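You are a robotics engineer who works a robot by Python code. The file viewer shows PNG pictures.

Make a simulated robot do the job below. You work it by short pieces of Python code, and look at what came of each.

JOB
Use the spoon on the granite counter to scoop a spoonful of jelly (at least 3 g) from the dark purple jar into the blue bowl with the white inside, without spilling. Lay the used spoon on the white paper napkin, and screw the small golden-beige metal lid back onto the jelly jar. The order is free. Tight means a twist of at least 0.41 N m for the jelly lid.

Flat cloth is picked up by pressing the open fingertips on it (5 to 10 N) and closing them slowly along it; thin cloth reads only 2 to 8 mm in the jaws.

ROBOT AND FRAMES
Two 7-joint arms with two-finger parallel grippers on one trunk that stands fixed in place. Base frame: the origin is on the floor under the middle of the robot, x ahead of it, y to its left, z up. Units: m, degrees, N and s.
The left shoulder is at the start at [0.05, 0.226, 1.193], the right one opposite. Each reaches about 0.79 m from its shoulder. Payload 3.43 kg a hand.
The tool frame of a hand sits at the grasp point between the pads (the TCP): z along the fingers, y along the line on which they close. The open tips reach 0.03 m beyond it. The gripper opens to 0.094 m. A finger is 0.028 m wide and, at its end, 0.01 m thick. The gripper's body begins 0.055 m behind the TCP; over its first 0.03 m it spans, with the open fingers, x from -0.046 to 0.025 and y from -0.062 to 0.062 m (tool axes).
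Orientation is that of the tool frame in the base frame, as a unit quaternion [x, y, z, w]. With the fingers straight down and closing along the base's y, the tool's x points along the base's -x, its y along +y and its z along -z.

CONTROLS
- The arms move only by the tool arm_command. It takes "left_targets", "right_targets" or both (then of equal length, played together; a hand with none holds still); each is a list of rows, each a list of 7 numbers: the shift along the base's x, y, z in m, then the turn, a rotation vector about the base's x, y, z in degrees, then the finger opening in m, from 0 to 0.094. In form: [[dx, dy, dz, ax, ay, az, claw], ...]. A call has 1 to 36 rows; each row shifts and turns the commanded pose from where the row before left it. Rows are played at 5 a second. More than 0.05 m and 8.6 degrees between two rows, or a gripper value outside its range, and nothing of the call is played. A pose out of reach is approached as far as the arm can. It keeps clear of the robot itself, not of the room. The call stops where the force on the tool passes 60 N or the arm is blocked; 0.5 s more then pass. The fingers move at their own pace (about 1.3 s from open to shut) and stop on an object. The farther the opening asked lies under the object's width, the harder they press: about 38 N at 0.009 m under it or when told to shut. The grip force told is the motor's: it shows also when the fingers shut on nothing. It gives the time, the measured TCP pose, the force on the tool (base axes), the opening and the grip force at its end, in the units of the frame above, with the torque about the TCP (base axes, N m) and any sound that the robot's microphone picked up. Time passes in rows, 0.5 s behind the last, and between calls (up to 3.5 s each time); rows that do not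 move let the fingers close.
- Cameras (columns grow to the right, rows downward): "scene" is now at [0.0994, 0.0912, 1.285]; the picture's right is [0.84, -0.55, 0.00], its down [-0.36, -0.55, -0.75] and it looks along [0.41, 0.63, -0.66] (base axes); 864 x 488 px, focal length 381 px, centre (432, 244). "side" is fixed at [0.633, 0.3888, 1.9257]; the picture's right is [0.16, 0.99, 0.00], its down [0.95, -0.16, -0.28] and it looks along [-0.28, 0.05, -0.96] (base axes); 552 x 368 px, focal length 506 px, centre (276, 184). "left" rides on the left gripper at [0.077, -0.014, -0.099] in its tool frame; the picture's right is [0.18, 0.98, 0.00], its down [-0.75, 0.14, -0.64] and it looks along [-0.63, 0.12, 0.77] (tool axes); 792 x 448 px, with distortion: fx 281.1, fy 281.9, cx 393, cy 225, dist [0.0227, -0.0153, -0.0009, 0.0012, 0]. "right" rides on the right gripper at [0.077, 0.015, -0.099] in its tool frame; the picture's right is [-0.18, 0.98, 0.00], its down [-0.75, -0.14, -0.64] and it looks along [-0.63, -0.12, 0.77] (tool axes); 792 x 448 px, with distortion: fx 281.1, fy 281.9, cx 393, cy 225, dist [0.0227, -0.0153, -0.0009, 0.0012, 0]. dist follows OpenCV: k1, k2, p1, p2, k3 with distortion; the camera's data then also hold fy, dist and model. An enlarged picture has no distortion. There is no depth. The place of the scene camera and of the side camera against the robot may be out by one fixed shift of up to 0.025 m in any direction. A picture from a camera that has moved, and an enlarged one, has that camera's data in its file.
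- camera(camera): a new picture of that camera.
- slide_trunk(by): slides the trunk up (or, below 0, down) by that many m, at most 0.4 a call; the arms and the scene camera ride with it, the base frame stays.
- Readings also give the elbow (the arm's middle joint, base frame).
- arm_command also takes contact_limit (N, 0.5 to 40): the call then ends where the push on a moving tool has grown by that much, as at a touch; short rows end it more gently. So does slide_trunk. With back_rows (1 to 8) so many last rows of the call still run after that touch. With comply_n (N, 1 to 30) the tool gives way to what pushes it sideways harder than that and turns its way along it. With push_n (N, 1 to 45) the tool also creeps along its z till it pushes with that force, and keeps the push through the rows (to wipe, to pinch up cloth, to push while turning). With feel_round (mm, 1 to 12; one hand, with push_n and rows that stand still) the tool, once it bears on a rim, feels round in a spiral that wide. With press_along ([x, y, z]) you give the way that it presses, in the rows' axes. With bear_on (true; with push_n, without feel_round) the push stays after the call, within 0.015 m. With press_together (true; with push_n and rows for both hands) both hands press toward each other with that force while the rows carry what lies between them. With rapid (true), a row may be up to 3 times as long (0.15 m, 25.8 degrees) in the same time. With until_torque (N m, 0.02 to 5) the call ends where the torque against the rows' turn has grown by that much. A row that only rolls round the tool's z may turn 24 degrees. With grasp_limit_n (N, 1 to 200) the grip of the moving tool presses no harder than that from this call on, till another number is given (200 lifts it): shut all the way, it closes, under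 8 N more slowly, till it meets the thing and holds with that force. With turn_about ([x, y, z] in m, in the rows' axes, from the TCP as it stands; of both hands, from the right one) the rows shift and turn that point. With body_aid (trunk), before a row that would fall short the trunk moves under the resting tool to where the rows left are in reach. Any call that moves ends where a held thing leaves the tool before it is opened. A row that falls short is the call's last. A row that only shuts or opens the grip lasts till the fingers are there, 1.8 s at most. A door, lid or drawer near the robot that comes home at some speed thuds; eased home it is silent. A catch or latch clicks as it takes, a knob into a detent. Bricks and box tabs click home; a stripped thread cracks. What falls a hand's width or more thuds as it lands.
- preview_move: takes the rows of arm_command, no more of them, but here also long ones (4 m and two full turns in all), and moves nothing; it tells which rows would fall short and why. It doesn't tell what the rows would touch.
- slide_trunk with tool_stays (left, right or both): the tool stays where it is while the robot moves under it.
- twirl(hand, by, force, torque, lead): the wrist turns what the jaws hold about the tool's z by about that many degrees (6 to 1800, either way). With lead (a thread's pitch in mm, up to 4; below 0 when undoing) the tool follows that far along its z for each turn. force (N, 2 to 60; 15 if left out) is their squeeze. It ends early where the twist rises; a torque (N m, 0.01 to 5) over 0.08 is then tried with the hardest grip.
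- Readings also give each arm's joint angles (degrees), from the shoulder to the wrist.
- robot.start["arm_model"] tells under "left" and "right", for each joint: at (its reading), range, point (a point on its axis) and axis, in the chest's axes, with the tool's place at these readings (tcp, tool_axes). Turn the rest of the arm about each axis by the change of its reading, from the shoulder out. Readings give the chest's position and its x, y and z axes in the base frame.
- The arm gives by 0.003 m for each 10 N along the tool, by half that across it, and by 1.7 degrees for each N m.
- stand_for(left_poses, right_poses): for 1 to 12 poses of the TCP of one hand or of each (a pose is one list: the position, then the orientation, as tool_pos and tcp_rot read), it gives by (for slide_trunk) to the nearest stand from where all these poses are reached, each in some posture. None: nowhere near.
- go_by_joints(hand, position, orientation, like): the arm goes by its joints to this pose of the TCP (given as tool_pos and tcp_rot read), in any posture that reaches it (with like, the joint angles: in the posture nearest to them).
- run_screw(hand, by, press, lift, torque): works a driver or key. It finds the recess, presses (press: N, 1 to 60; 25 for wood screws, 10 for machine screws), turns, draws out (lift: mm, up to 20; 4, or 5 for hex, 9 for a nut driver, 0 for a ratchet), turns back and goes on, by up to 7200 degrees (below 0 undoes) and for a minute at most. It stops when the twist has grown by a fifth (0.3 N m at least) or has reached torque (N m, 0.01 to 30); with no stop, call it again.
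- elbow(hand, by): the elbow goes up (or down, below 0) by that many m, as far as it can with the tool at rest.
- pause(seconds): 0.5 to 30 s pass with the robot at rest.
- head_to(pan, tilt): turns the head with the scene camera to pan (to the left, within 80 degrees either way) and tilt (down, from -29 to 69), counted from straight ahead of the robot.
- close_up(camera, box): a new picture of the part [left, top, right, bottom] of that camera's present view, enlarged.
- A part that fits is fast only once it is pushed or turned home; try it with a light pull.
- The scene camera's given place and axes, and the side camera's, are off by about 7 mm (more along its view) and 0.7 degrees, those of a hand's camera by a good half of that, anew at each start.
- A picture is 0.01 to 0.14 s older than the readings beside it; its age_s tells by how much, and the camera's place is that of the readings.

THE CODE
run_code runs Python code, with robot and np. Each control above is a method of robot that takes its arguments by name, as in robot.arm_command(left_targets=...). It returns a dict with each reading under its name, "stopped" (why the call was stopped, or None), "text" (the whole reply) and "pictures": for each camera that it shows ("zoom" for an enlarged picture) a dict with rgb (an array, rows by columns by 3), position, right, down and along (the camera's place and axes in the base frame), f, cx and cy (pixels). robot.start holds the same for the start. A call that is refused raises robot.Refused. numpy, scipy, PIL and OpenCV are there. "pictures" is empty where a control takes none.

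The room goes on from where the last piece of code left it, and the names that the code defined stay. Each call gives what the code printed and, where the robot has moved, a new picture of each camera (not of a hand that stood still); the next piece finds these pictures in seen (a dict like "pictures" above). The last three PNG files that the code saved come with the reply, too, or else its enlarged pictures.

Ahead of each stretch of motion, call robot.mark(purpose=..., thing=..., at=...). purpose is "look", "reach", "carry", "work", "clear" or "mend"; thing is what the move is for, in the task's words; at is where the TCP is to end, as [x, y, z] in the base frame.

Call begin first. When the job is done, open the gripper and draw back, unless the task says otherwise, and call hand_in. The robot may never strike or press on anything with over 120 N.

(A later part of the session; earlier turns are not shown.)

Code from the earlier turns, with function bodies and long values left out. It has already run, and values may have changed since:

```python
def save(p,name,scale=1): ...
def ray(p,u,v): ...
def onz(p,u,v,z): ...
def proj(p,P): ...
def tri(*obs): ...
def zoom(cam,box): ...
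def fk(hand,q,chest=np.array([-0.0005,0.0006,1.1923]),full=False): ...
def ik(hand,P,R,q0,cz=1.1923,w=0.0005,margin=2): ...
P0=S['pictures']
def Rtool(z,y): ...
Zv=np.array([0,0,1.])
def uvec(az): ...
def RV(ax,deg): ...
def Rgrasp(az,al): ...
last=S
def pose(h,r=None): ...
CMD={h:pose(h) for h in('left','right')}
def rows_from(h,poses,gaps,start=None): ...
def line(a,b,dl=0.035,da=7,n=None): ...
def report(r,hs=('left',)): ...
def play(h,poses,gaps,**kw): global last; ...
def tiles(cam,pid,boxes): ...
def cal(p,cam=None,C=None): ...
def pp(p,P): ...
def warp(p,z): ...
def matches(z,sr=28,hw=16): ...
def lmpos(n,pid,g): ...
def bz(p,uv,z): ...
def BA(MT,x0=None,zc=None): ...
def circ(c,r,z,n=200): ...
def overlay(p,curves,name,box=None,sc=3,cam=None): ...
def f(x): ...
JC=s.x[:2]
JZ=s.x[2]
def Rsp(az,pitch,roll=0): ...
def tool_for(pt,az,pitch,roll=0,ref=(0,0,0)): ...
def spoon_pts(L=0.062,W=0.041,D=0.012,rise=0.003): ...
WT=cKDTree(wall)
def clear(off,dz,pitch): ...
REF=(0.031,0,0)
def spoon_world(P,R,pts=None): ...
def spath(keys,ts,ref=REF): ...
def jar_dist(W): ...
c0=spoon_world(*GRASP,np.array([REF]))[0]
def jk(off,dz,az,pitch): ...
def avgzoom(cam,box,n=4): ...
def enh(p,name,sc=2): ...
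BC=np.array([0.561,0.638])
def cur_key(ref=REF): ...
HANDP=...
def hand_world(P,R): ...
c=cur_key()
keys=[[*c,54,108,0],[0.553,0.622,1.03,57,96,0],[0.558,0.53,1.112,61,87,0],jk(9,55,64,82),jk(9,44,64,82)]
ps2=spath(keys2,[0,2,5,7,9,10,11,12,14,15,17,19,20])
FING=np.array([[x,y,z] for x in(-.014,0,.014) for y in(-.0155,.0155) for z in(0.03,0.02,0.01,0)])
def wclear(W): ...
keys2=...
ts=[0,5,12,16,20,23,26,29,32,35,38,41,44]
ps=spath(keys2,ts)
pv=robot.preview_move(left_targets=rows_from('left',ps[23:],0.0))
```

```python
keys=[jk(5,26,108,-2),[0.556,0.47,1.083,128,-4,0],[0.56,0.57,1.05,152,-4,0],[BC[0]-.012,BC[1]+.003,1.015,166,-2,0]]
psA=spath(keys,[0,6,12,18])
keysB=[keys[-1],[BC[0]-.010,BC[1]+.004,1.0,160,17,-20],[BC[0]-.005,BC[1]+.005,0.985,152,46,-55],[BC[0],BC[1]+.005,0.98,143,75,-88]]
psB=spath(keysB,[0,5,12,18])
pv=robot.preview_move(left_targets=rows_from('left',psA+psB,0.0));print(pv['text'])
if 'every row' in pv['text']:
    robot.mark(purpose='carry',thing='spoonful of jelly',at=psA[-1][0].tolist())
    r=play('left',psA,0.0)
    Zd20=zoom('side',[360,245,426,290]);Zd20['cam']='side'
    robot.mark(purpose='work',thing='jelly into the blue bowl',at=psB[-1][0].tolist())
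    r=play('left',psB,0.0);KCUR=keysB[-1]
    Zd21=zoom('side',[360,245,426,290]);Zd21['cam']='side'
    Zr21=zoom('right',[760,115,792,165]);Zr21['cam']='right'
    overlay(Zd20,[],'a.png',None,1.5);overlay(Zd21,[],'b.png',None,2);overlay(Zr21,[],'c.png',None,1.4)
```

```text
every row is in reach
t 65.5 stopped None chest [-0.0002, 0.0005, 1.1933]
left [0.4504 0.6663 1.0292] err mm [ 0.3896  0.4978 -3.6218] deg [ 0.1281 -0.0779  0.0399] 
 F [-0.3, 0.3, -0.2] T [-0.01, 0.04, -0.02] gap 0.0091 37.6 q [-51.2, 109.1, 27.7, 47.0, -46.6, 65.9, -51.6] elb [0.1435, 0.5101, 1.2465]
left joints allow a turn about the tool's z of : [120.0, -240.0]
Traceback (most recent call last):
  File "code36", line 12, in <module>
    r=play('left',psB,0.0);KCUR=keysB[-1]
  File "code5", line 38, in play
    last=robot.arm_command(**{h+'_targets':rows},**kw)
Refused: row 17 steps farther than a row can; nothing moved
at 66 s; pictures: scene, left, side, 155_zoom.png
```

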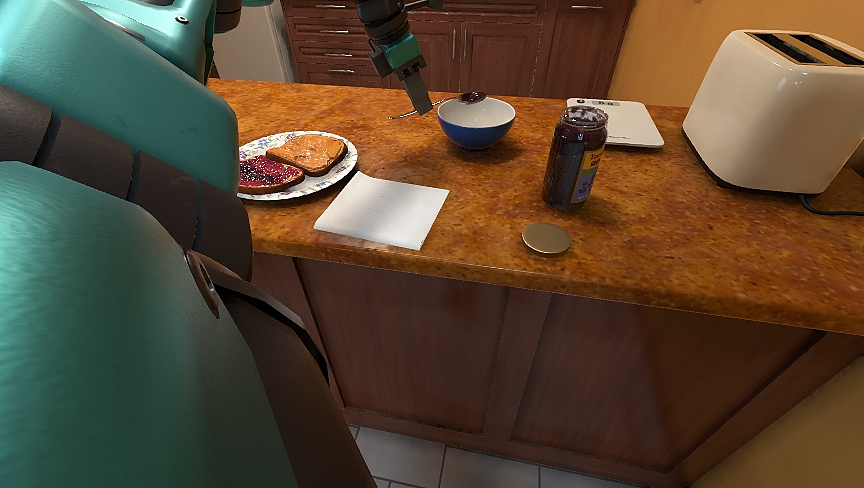

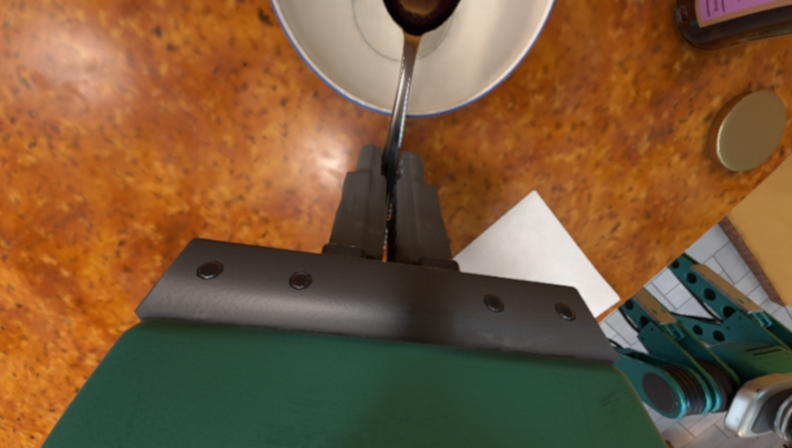

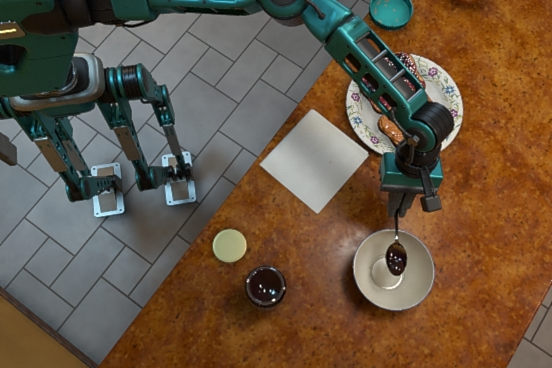

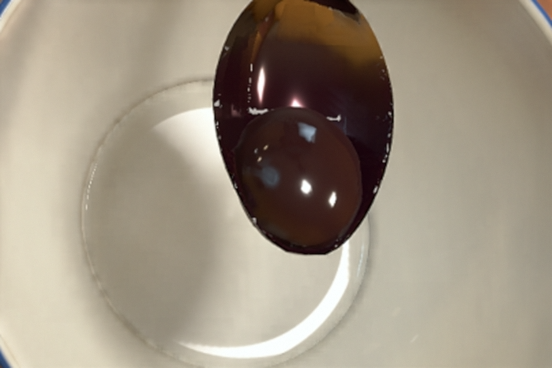

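```python
psB=spath(keysB,[0,5,12,20])
robot.mark(purpose='work',thing='jelly into the blue bowl',at=psB[-1][0].tolist())
r=play('left',psB,0.0);KCUR=keysB[-1]
Zd21=zoom('side',[360,245,426,290]);Zd21['cam']='side'
Zr21=zoom('right',[760,115,792,165]);Zr21['cam']='right'
overlay(Zd21,[],'b.png',None,2);overlay(Zr21,[],'c.png',None,1.4)
```

```text
t 70.0 stopped None chest [-0.0001, 0.0004, 1.1924]
left [0.5276 0.6412 1.0768] err mm [-0.2618 -0.0317 -1.3348] deg [0.0425 0.0161 0.0496] 
 F [-0.9, -0.6, -0.6] T [-0.01, 0.0, 0.03] gap 0.0089 37.9 q [-39.5, 130.7, -6.7, 87.5, -154.1, 41.2, -31.0] elb [0.1899, 0.4566, 1.3313]
left joints allow a turn about the tool's z of : [160.0, -240.0]
at 70 s; pictures: scene, left, side, b.png, c.png
```

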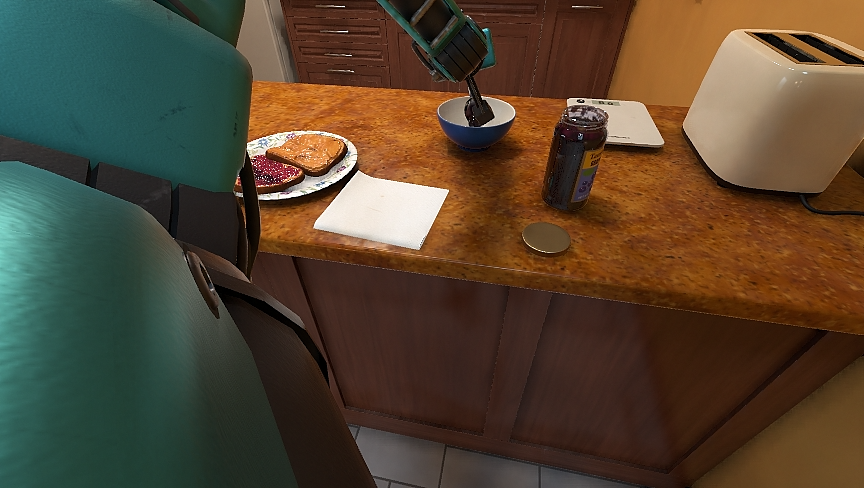

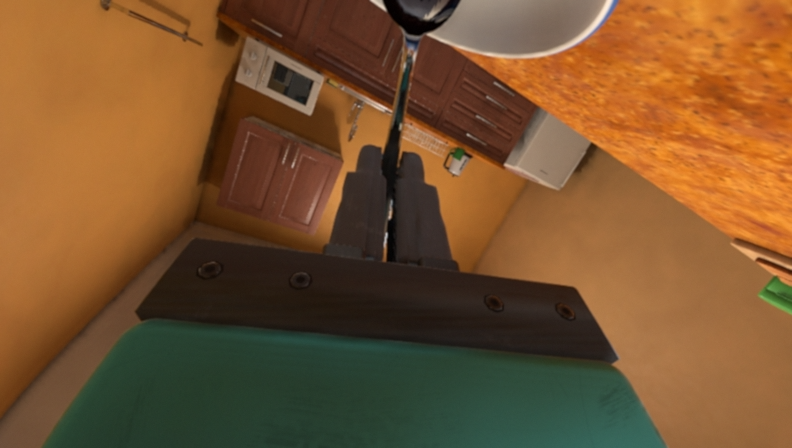

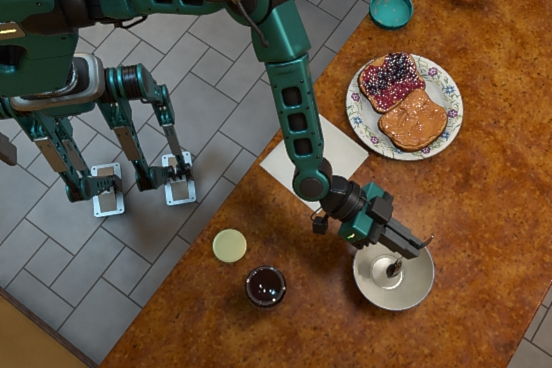

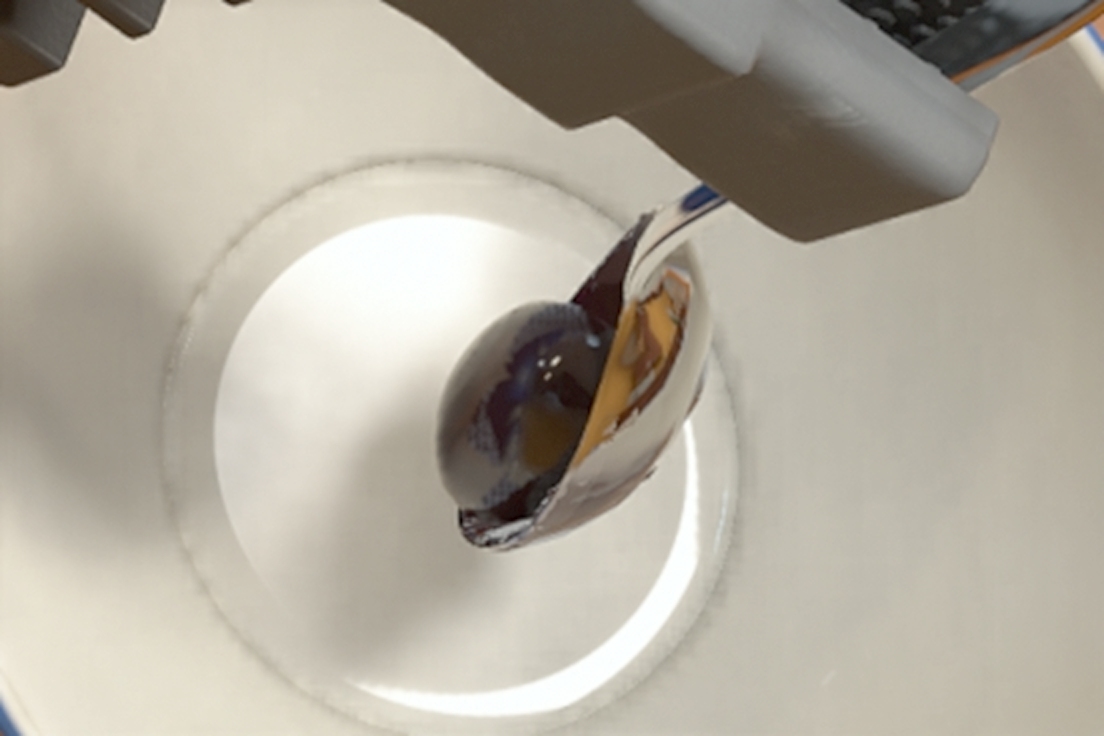

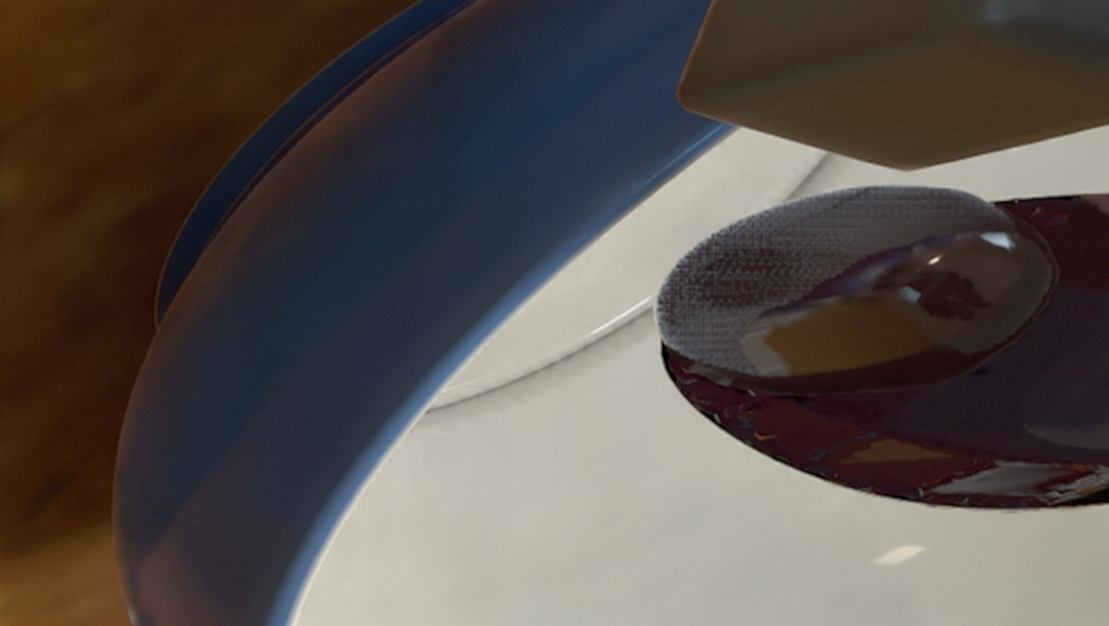

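```python
r=robot.pause(seconds=3);print(r['left_ft_force'],r.get('left_mean force'),r['time_s'])
Zd22=zoom('side',[360,245,426,290]);Zd22['cam']='side'
Zr22=zoom('right',[760,115,792,165]);Zr22['cam']='right'
overlay(Zd22,[],'b.png',None,2);overlay(Zr22,[],'c.png',None,1.4)
```

```text
[0.2, -0.1, 0.3] [0.0, -0.04, -0.55] 75.2
at 75 s; pictures: scene, side, b.png, c.png
```

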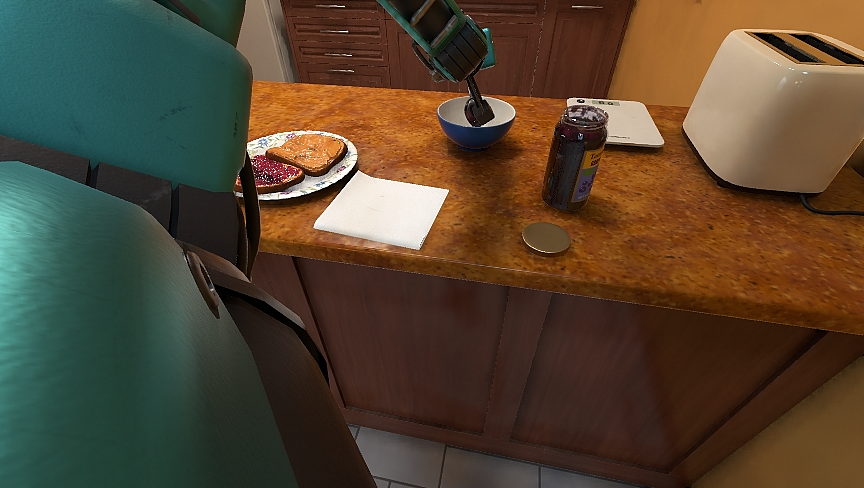

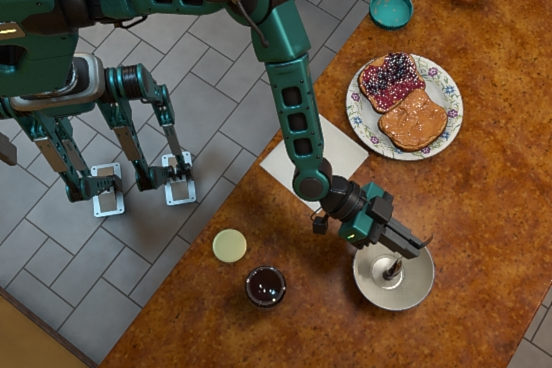

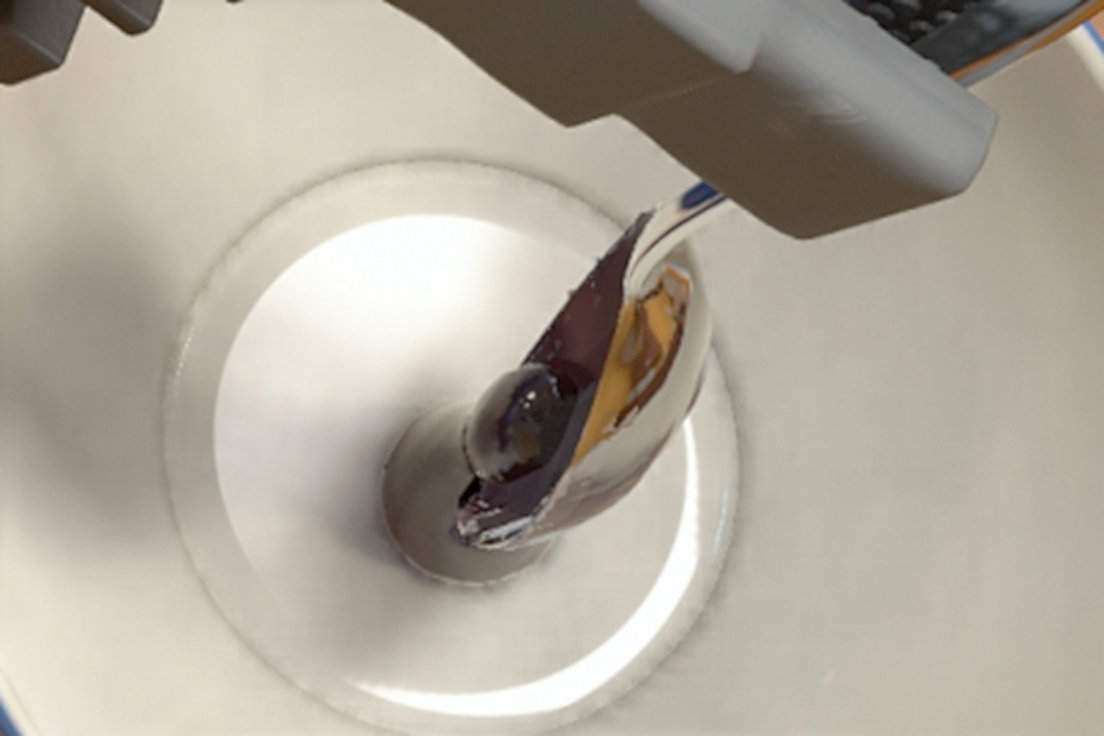

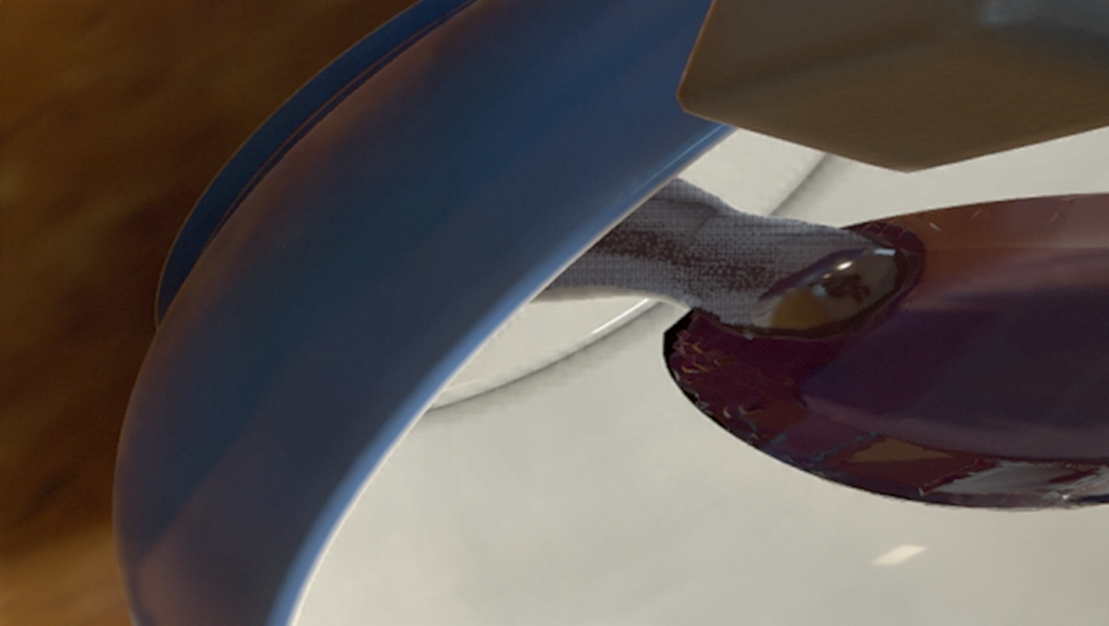

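```python
r=robot.pause(seconds=4);print(r['left_ft_force'],r.get('left_mean force'),r['time_s'])
Zd23=zoom('side',[360,245,426,290]);Zd23['cam']='side'
Zr23=zoom('right',[760,115,792,165]);Zr23['cam']='right'
overlay(Zd23,[],'b.png',None,2);overlay(Zr23,[],'c.png',None,1.4)
```

```text
[0.1, 0.7, -0.5] [-0.03, -0.2, -0.54] 79.2
at 79 s; pictures: scene, side, b.png, c.png
```

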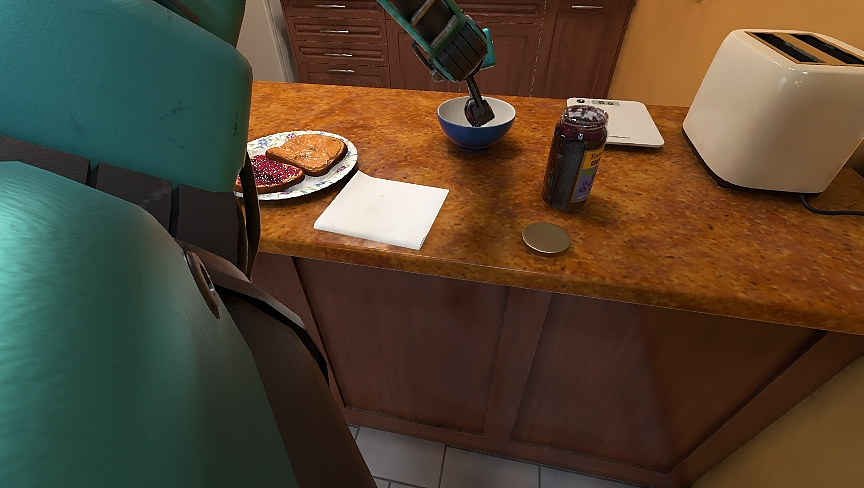

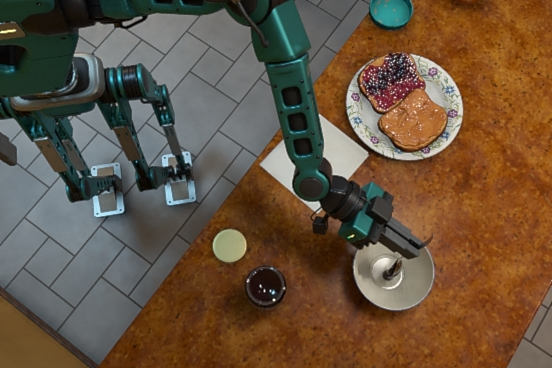

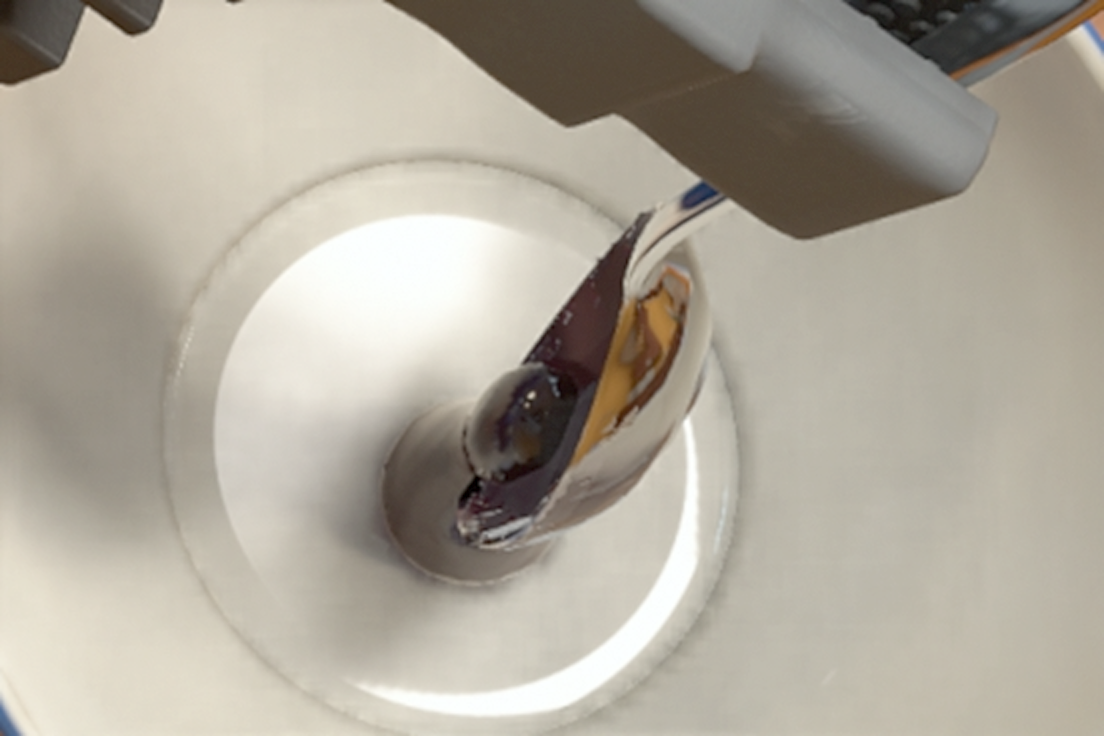

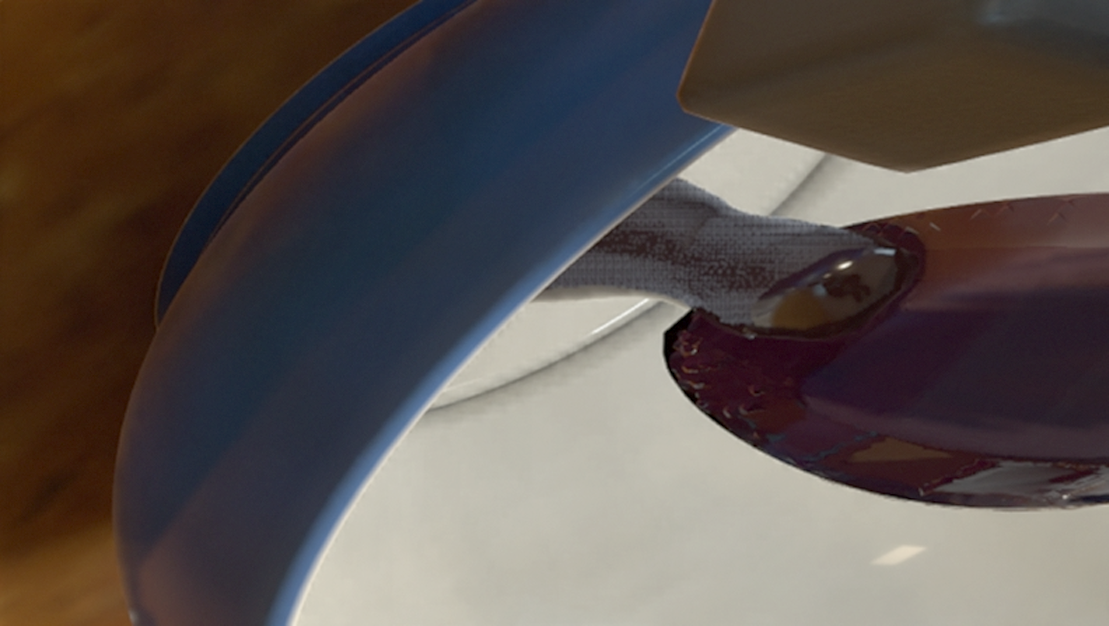

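```python
P,R=CMD['left']
ps=line((P,R),(P+[0,0,0.05],R),dl=0.004)
robot.mark(purpose='work',thing='part the jelly from the spoon',at=ps[-1][0].tolist())
r=play('left',ps,0.0);KCUR=list(KCUR);KCUR[2]+=0.05
Zd24=zoom('side',[360,245,426,290]);Zd24['cam']='side'
Zr24=zoom('right',[760,115,792,165]);Zr24['cam']='right'
Zs24=zoom('scene',[430,65,530,135]);Zs24['cam']='scene'
overlay(Zs24,[],'a.png',None,1.2);overlay(Zd24,[],'b.png',None,2);overlay(Zr24,[],'c.png',None,1.4)
```

```text
t 82.0 stopped None chest [-0.0002, 0.0004, 1.1931]
left [0.5279 0.642  1.1254] err mm [ 0.0382  0.7683 -2.7348] deg [-0.0363 -0.0348 -0.0135] 
 F [0.0, -0.2, 0.8] T [0.01, 0.03, 0.02] gap 0.0087 38.0 q [-31.5, 131.9, -8.7, 88.1, -146.6, 39.0, -40.2] elb [0.1734, 0.4559, 1.3514]
left joints allow a turn about the tool's z of : [150.0, -250.0]
at 82 s; pictures: scene, left, side, a.png, b.png, c.png
```

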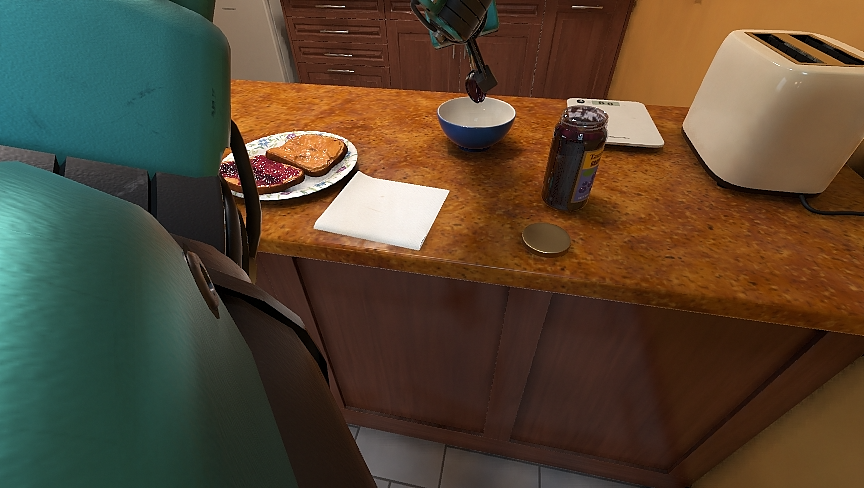

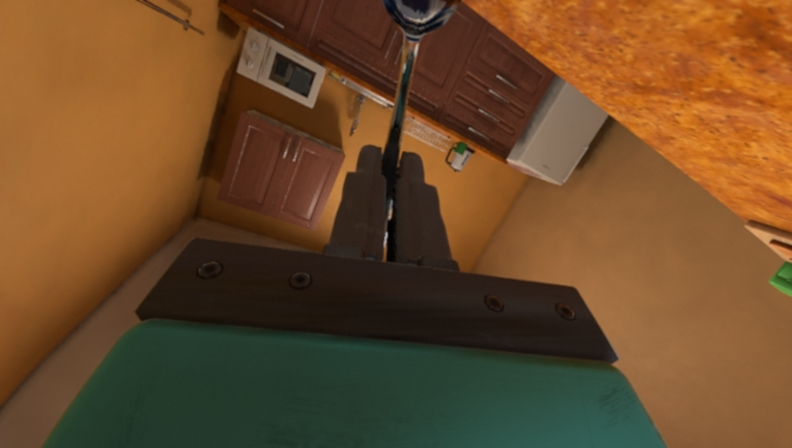

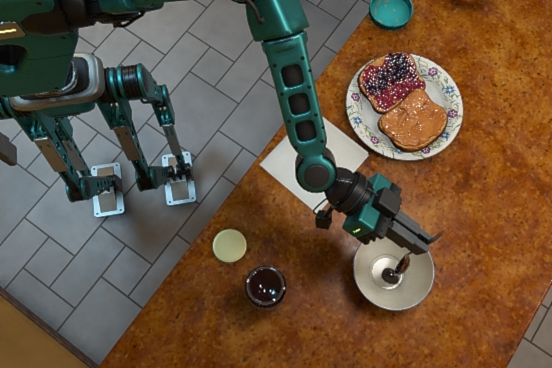

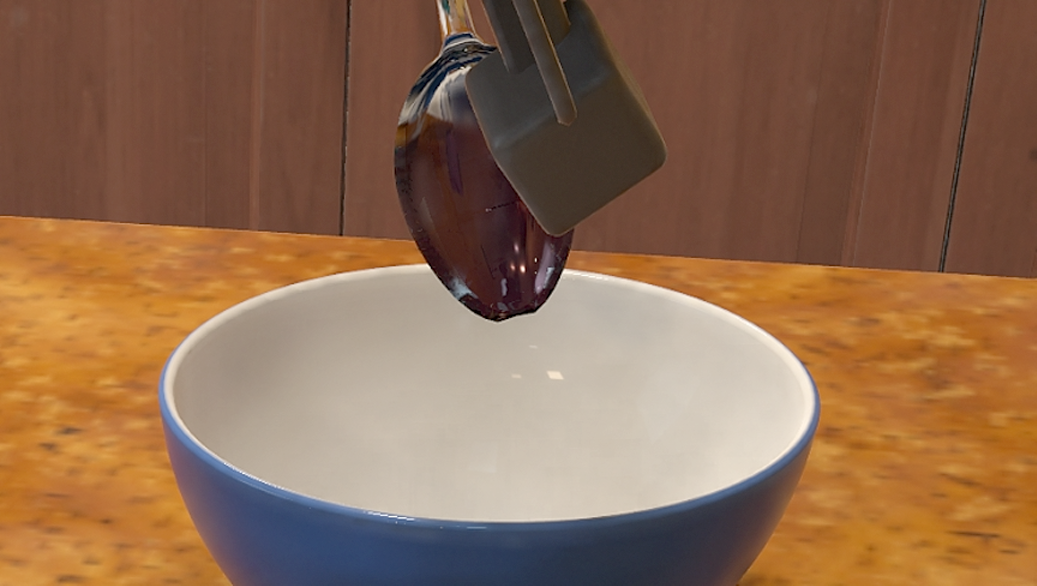

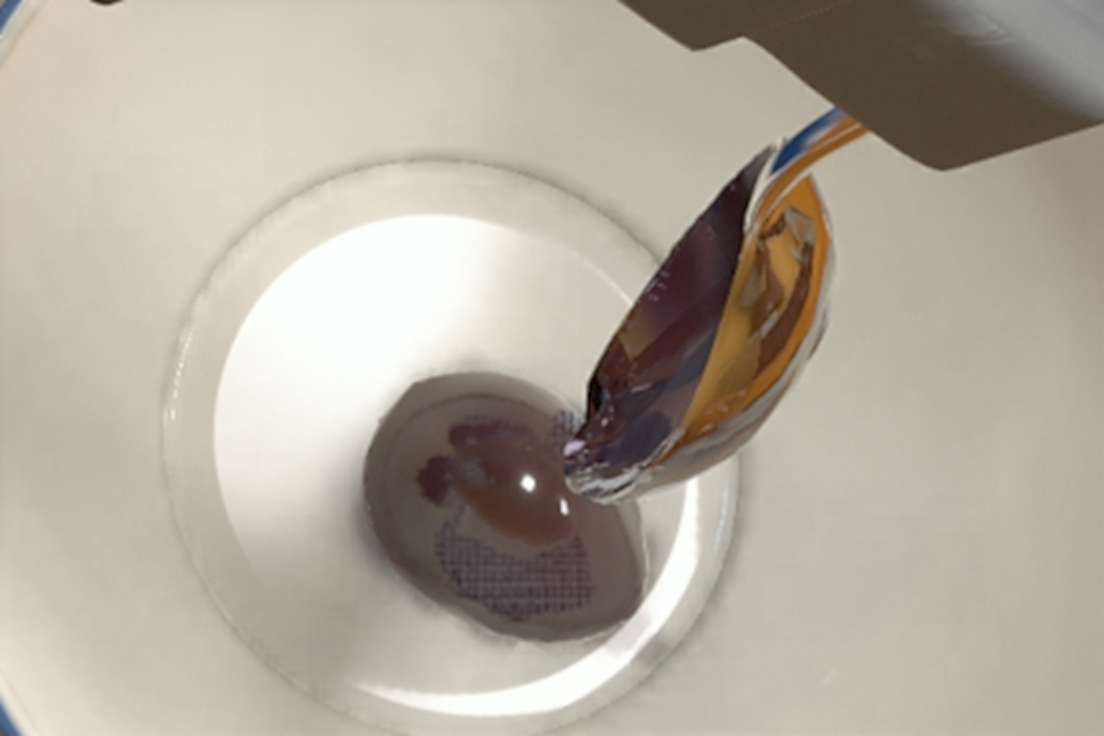

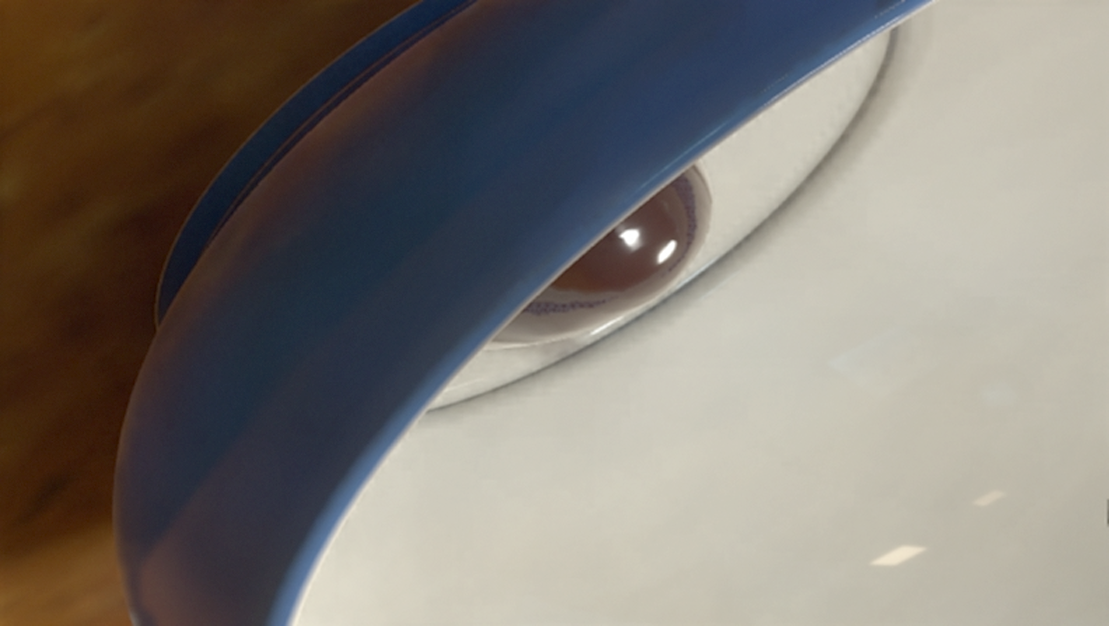

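```python
print('top',tri((cal(Zd24),527/2,483/2),(cal(Zr24),630/1.4,237/1.4)))
NP=[onz(cal(P0['side'],'side'),*uv,0.917) for uv in((313,109),(368,154),(318,213),(260,164))];print(np.array(NP))
dv=NP[0]-NP[2];azn=np.degrees(np.arctan2(dv[1],dv[0]));Ld=np.linalg.norm(dv);print(azn,Ld)
cn=NP[2]+uvec(azn)*((Ld-0.19)/2+0.006+0.031);zl=c0[2]
keys=[KCUR,[0.53,0.625,1.04,152,47,-56],[0.44,0.575,1.01,164,15,-18],[cn[0]+.006,cn[1]+.004,zl+0.035,azn,0,0],[cn[0],cn[1],zl+0.014,azn,0,0]]
ps=spath(keys,[0,7,15,20,23])
def bowl_dist(W):
    r=np.hypot(W[:,0]-BC[0],W[:,1]-BC[1]);return np.min(np.hypot(np.maximum(r-.076,0),np.maximum(W[:,2]-0.982,0)))
print([round(float(bowl_dist(np.r_[spoon_world(*p),hand_world(*p)])),3) for p in ps]);rows=np.array(rows_from('left',ps,0.));print(np.linalg.norm(rows[:,3:6],axis=1).max(),ps[-1][0])
pv=robot.preview_move(left_targets=rows.tolist());print(pv['text'])
if 'every row' in pv['text']:
    robot.mark(purpose='carry',thing='used spoon onto the napkin',at=(ps[-1][0]-[0,0,0.012]).tolist())
    r=play('left',ps,0.0)
    Zs25=zoom('scene',[295,155,465,260]);Zs25['cam']='scene'
    Zd25=zoom('side',[360,245,426,290]);Zd25['cam']='side'
```

```text
top (array([0.5673, 0.6452, 0.9301]), [0.0005, 0.0005])
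[[0.1965 0.5641 0.917 ]
 [0.3159 0.6579 0.917 ]
 [0.4222 0.5306 0.917 ]
 [0.3    0.4322 0.917 ]]
171.55882925701192 0.22812161032080272
[0.021, 0.024, 0.027, 0.029, 0.03, 0.032, 0.033, 0.034, 0.033, 0.032, 0.03, 0.029, 0.031, 0.035, 0.043, 0.054, 0.069, 0.086, 0.1, 0.108, 0.111, 0.114, 0.115]
7.312045818333337 [0.2665 0.5539 0.9616]
every row is in reach
t 87.0 stopped None chest [-0.0002, 0.0004, 1.1931]
left [0.2673 0.5537 0.9587] err mm [ 0.8437 -0.1546 -2.9   ] deg [ 0.1257  0.0293 -0.2145] 
 F [-0.1, 0.2, -1.0] T [0.0, 0.03, -0.01] gap 0.0087 38.2 q [36.6, 120.9, -72.7, 110.2, -62.3, 35.4, -28.7] elb [-0.0282, 0.499, 1.3069]
left joints allow a turn about the tool's z of : [150.0, -300.0]
at 87 s; pictures: scene, left, side, 177_zoom.png, 178_zoom.png
```

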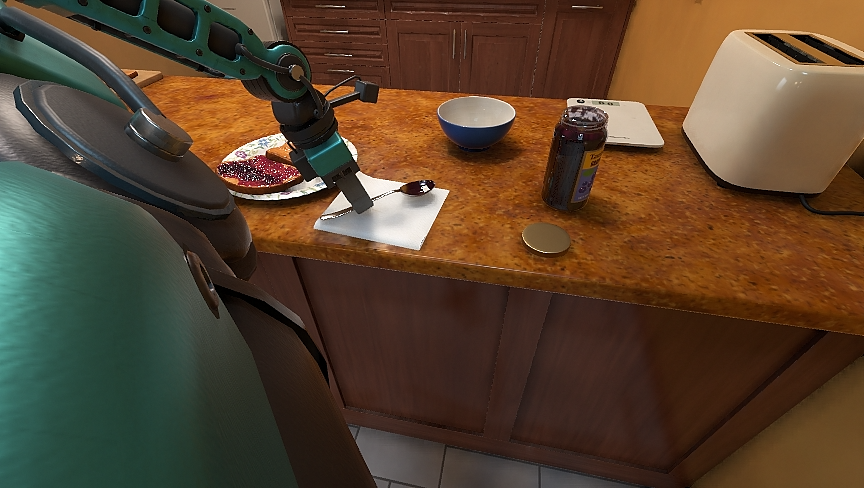

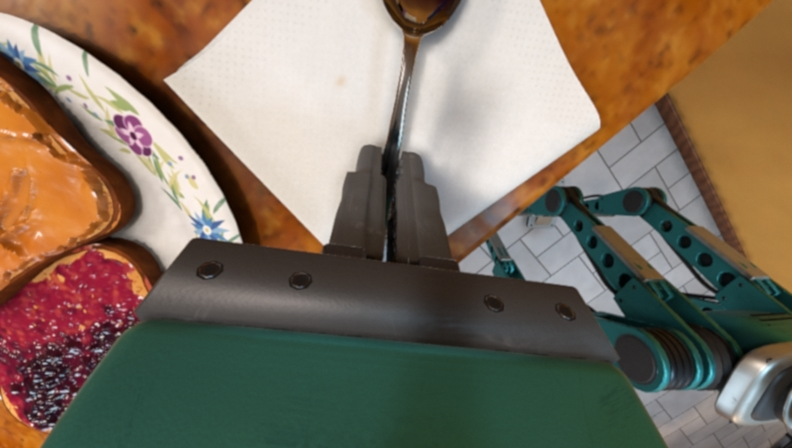

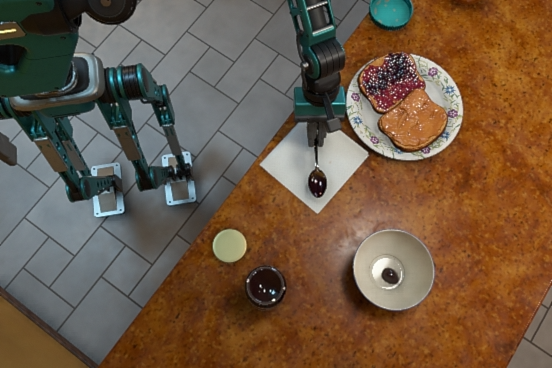

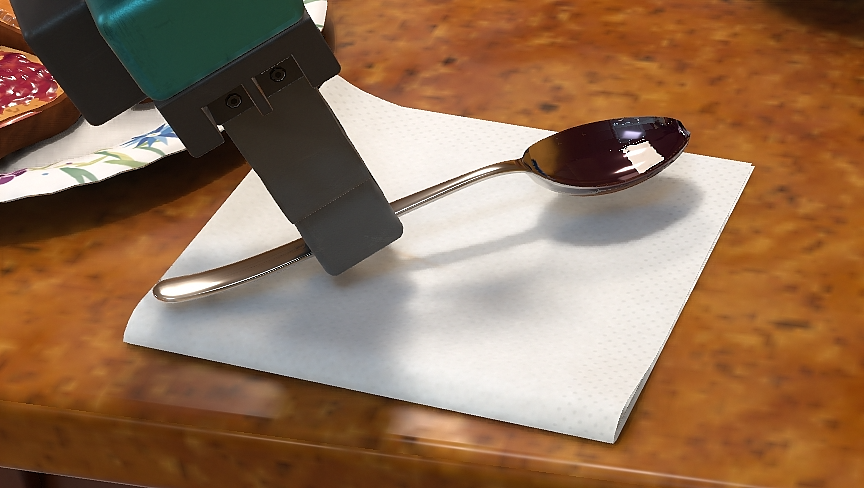

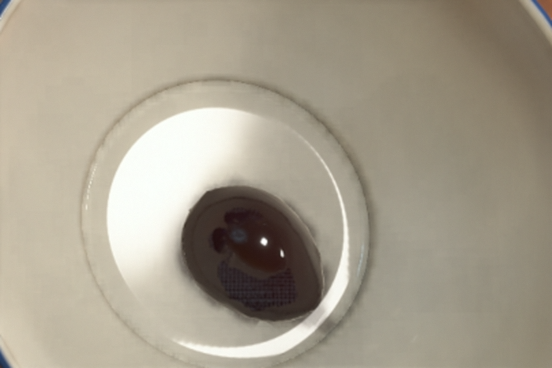

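```python
P,R=CMD['left'];Pt=P-0.005*uvec(azn);Pt[2]=0.9555
Pe=Pt.copy();Pe[2]=0.9492
ps=line((P,R),(Pt,R),dl=0.003)+line((Pt,R),(Pe,R),dl=0.0013)
r=play('left',ps,0.0,contact_limit=2)
if r['stopped']:CMD['left']=(pose('left')[0],R)
Zs26=zoom('scene',[305,165,455,255]);Zs26['cam']='scene'
```

```text
t 89.0 stopped stopped in row 8 (left hand): the force on the tool changed by as much as was asked; the commanded pose now lies on the row's line, as far along as the tool got chest [-0.0002, 0.0003, 1.1931]
left [0.2722 0.553  0.9495] err mm [ 0.7978 -0.1206  0.3   ] deg [ 0.1257  0.0293 -0.2145] 
 F [-0.1, -0.7, 0.8] T [0.0, 0.04, -0.01] gap 0.0087 37.6 q [35.4, 119.3, -72.4, 109.7, -63.5, 34.1, -27.4] elb [-0.0223, 0.4991, 1.3022]
left joints allow a turn about the tool's z of : [150.0, -300.0]
stopped in row 8 (left hand) : the force on the tool changed by as much as was asked; the commanded pose now lies on the row's line, as far along as the tool got
at 89 s; pictures: scene, left, side, 181_zoom.png
```

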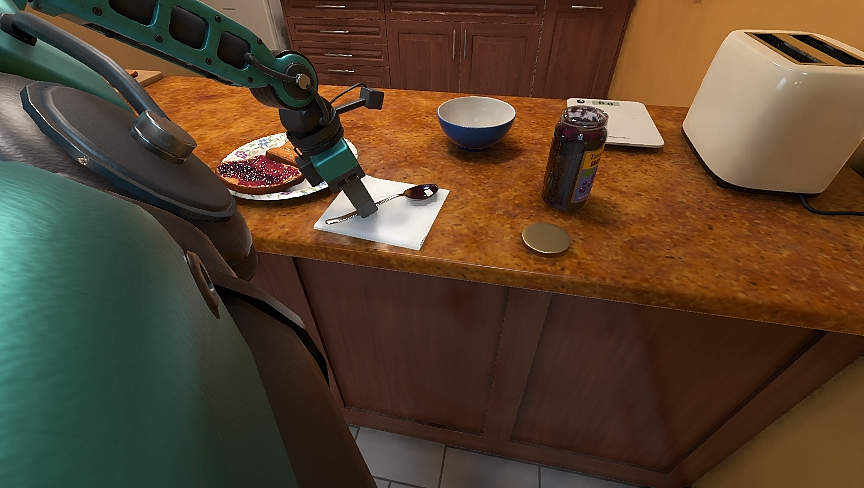

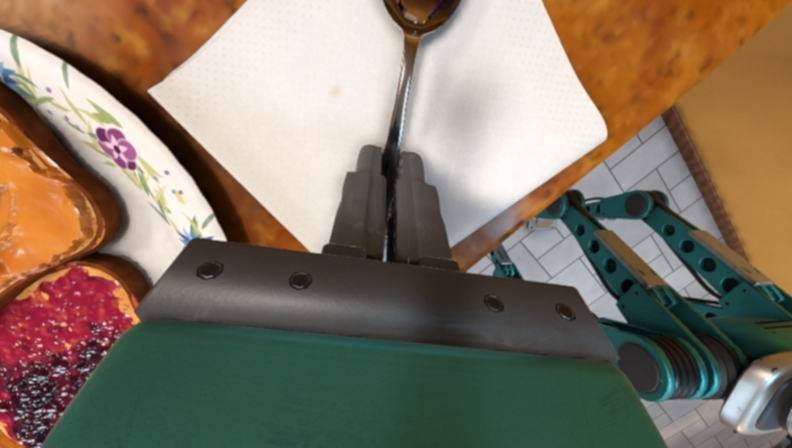

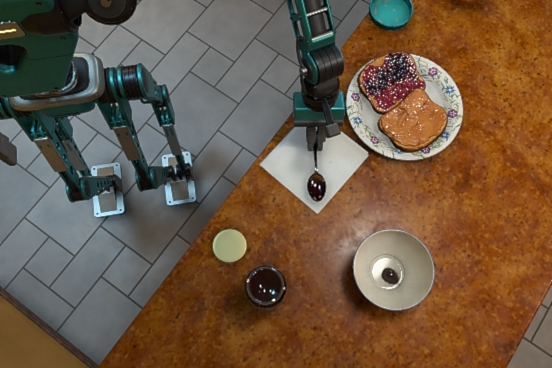

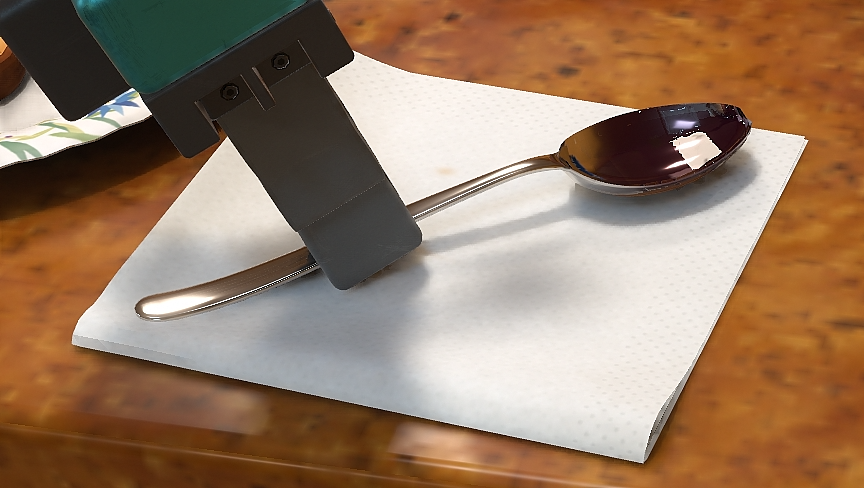

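```python
ZdL=zoom('side',[205,226,255,266]);ZdL['cam']='side'
ZsL=zoom('scene',[510,215,582,262]);ZsL['cam']='scene'
ZrL=zoom('right',[570,65,650,128]);ZrL['cam']='right'
LC=np.array([0.4576,0.3459])
cs=[circ(LC,0.033,0.9235,60),circ(LC,0.0335,0.9145,60)]
overlay(ZdL,cs,'a.png',None,2);overlay(ZsL,cs,'b.png',None,1.5);overlay(ZrL,cs,'c.png',None,1.5)
def Rdown(azx):
    x=uvec(azx);z=-Zv;return np.c_[x,np.cross(z,x),z]
q=last['left_joint angles']
for P,a in(([.33,.48,1.03],50),([.40,.40,1.03],110),([*LC,0.946],150),([*LC,1.1],155),([*JC,1.08],165)):
    q,e,ea=ik('left',np.array(P),Rdown(a),q);print(q.round(),round(e,4))
```

```text
[-14. 144. -29. 109. -33.  44.  35.] 0.0
[-25. 145.  -8. 106. -38.  47. 114.] 0.0
[-49. 145.  11.  96. -48.  43. 168.] 0.0
[-29. 145.  12.  94. -41.  65. 169.] 0.0
[-55. 145.  28.  57. -44.  77. 166.] 0.0
at 89 s; pictures: a.png, b.png, c.png
```

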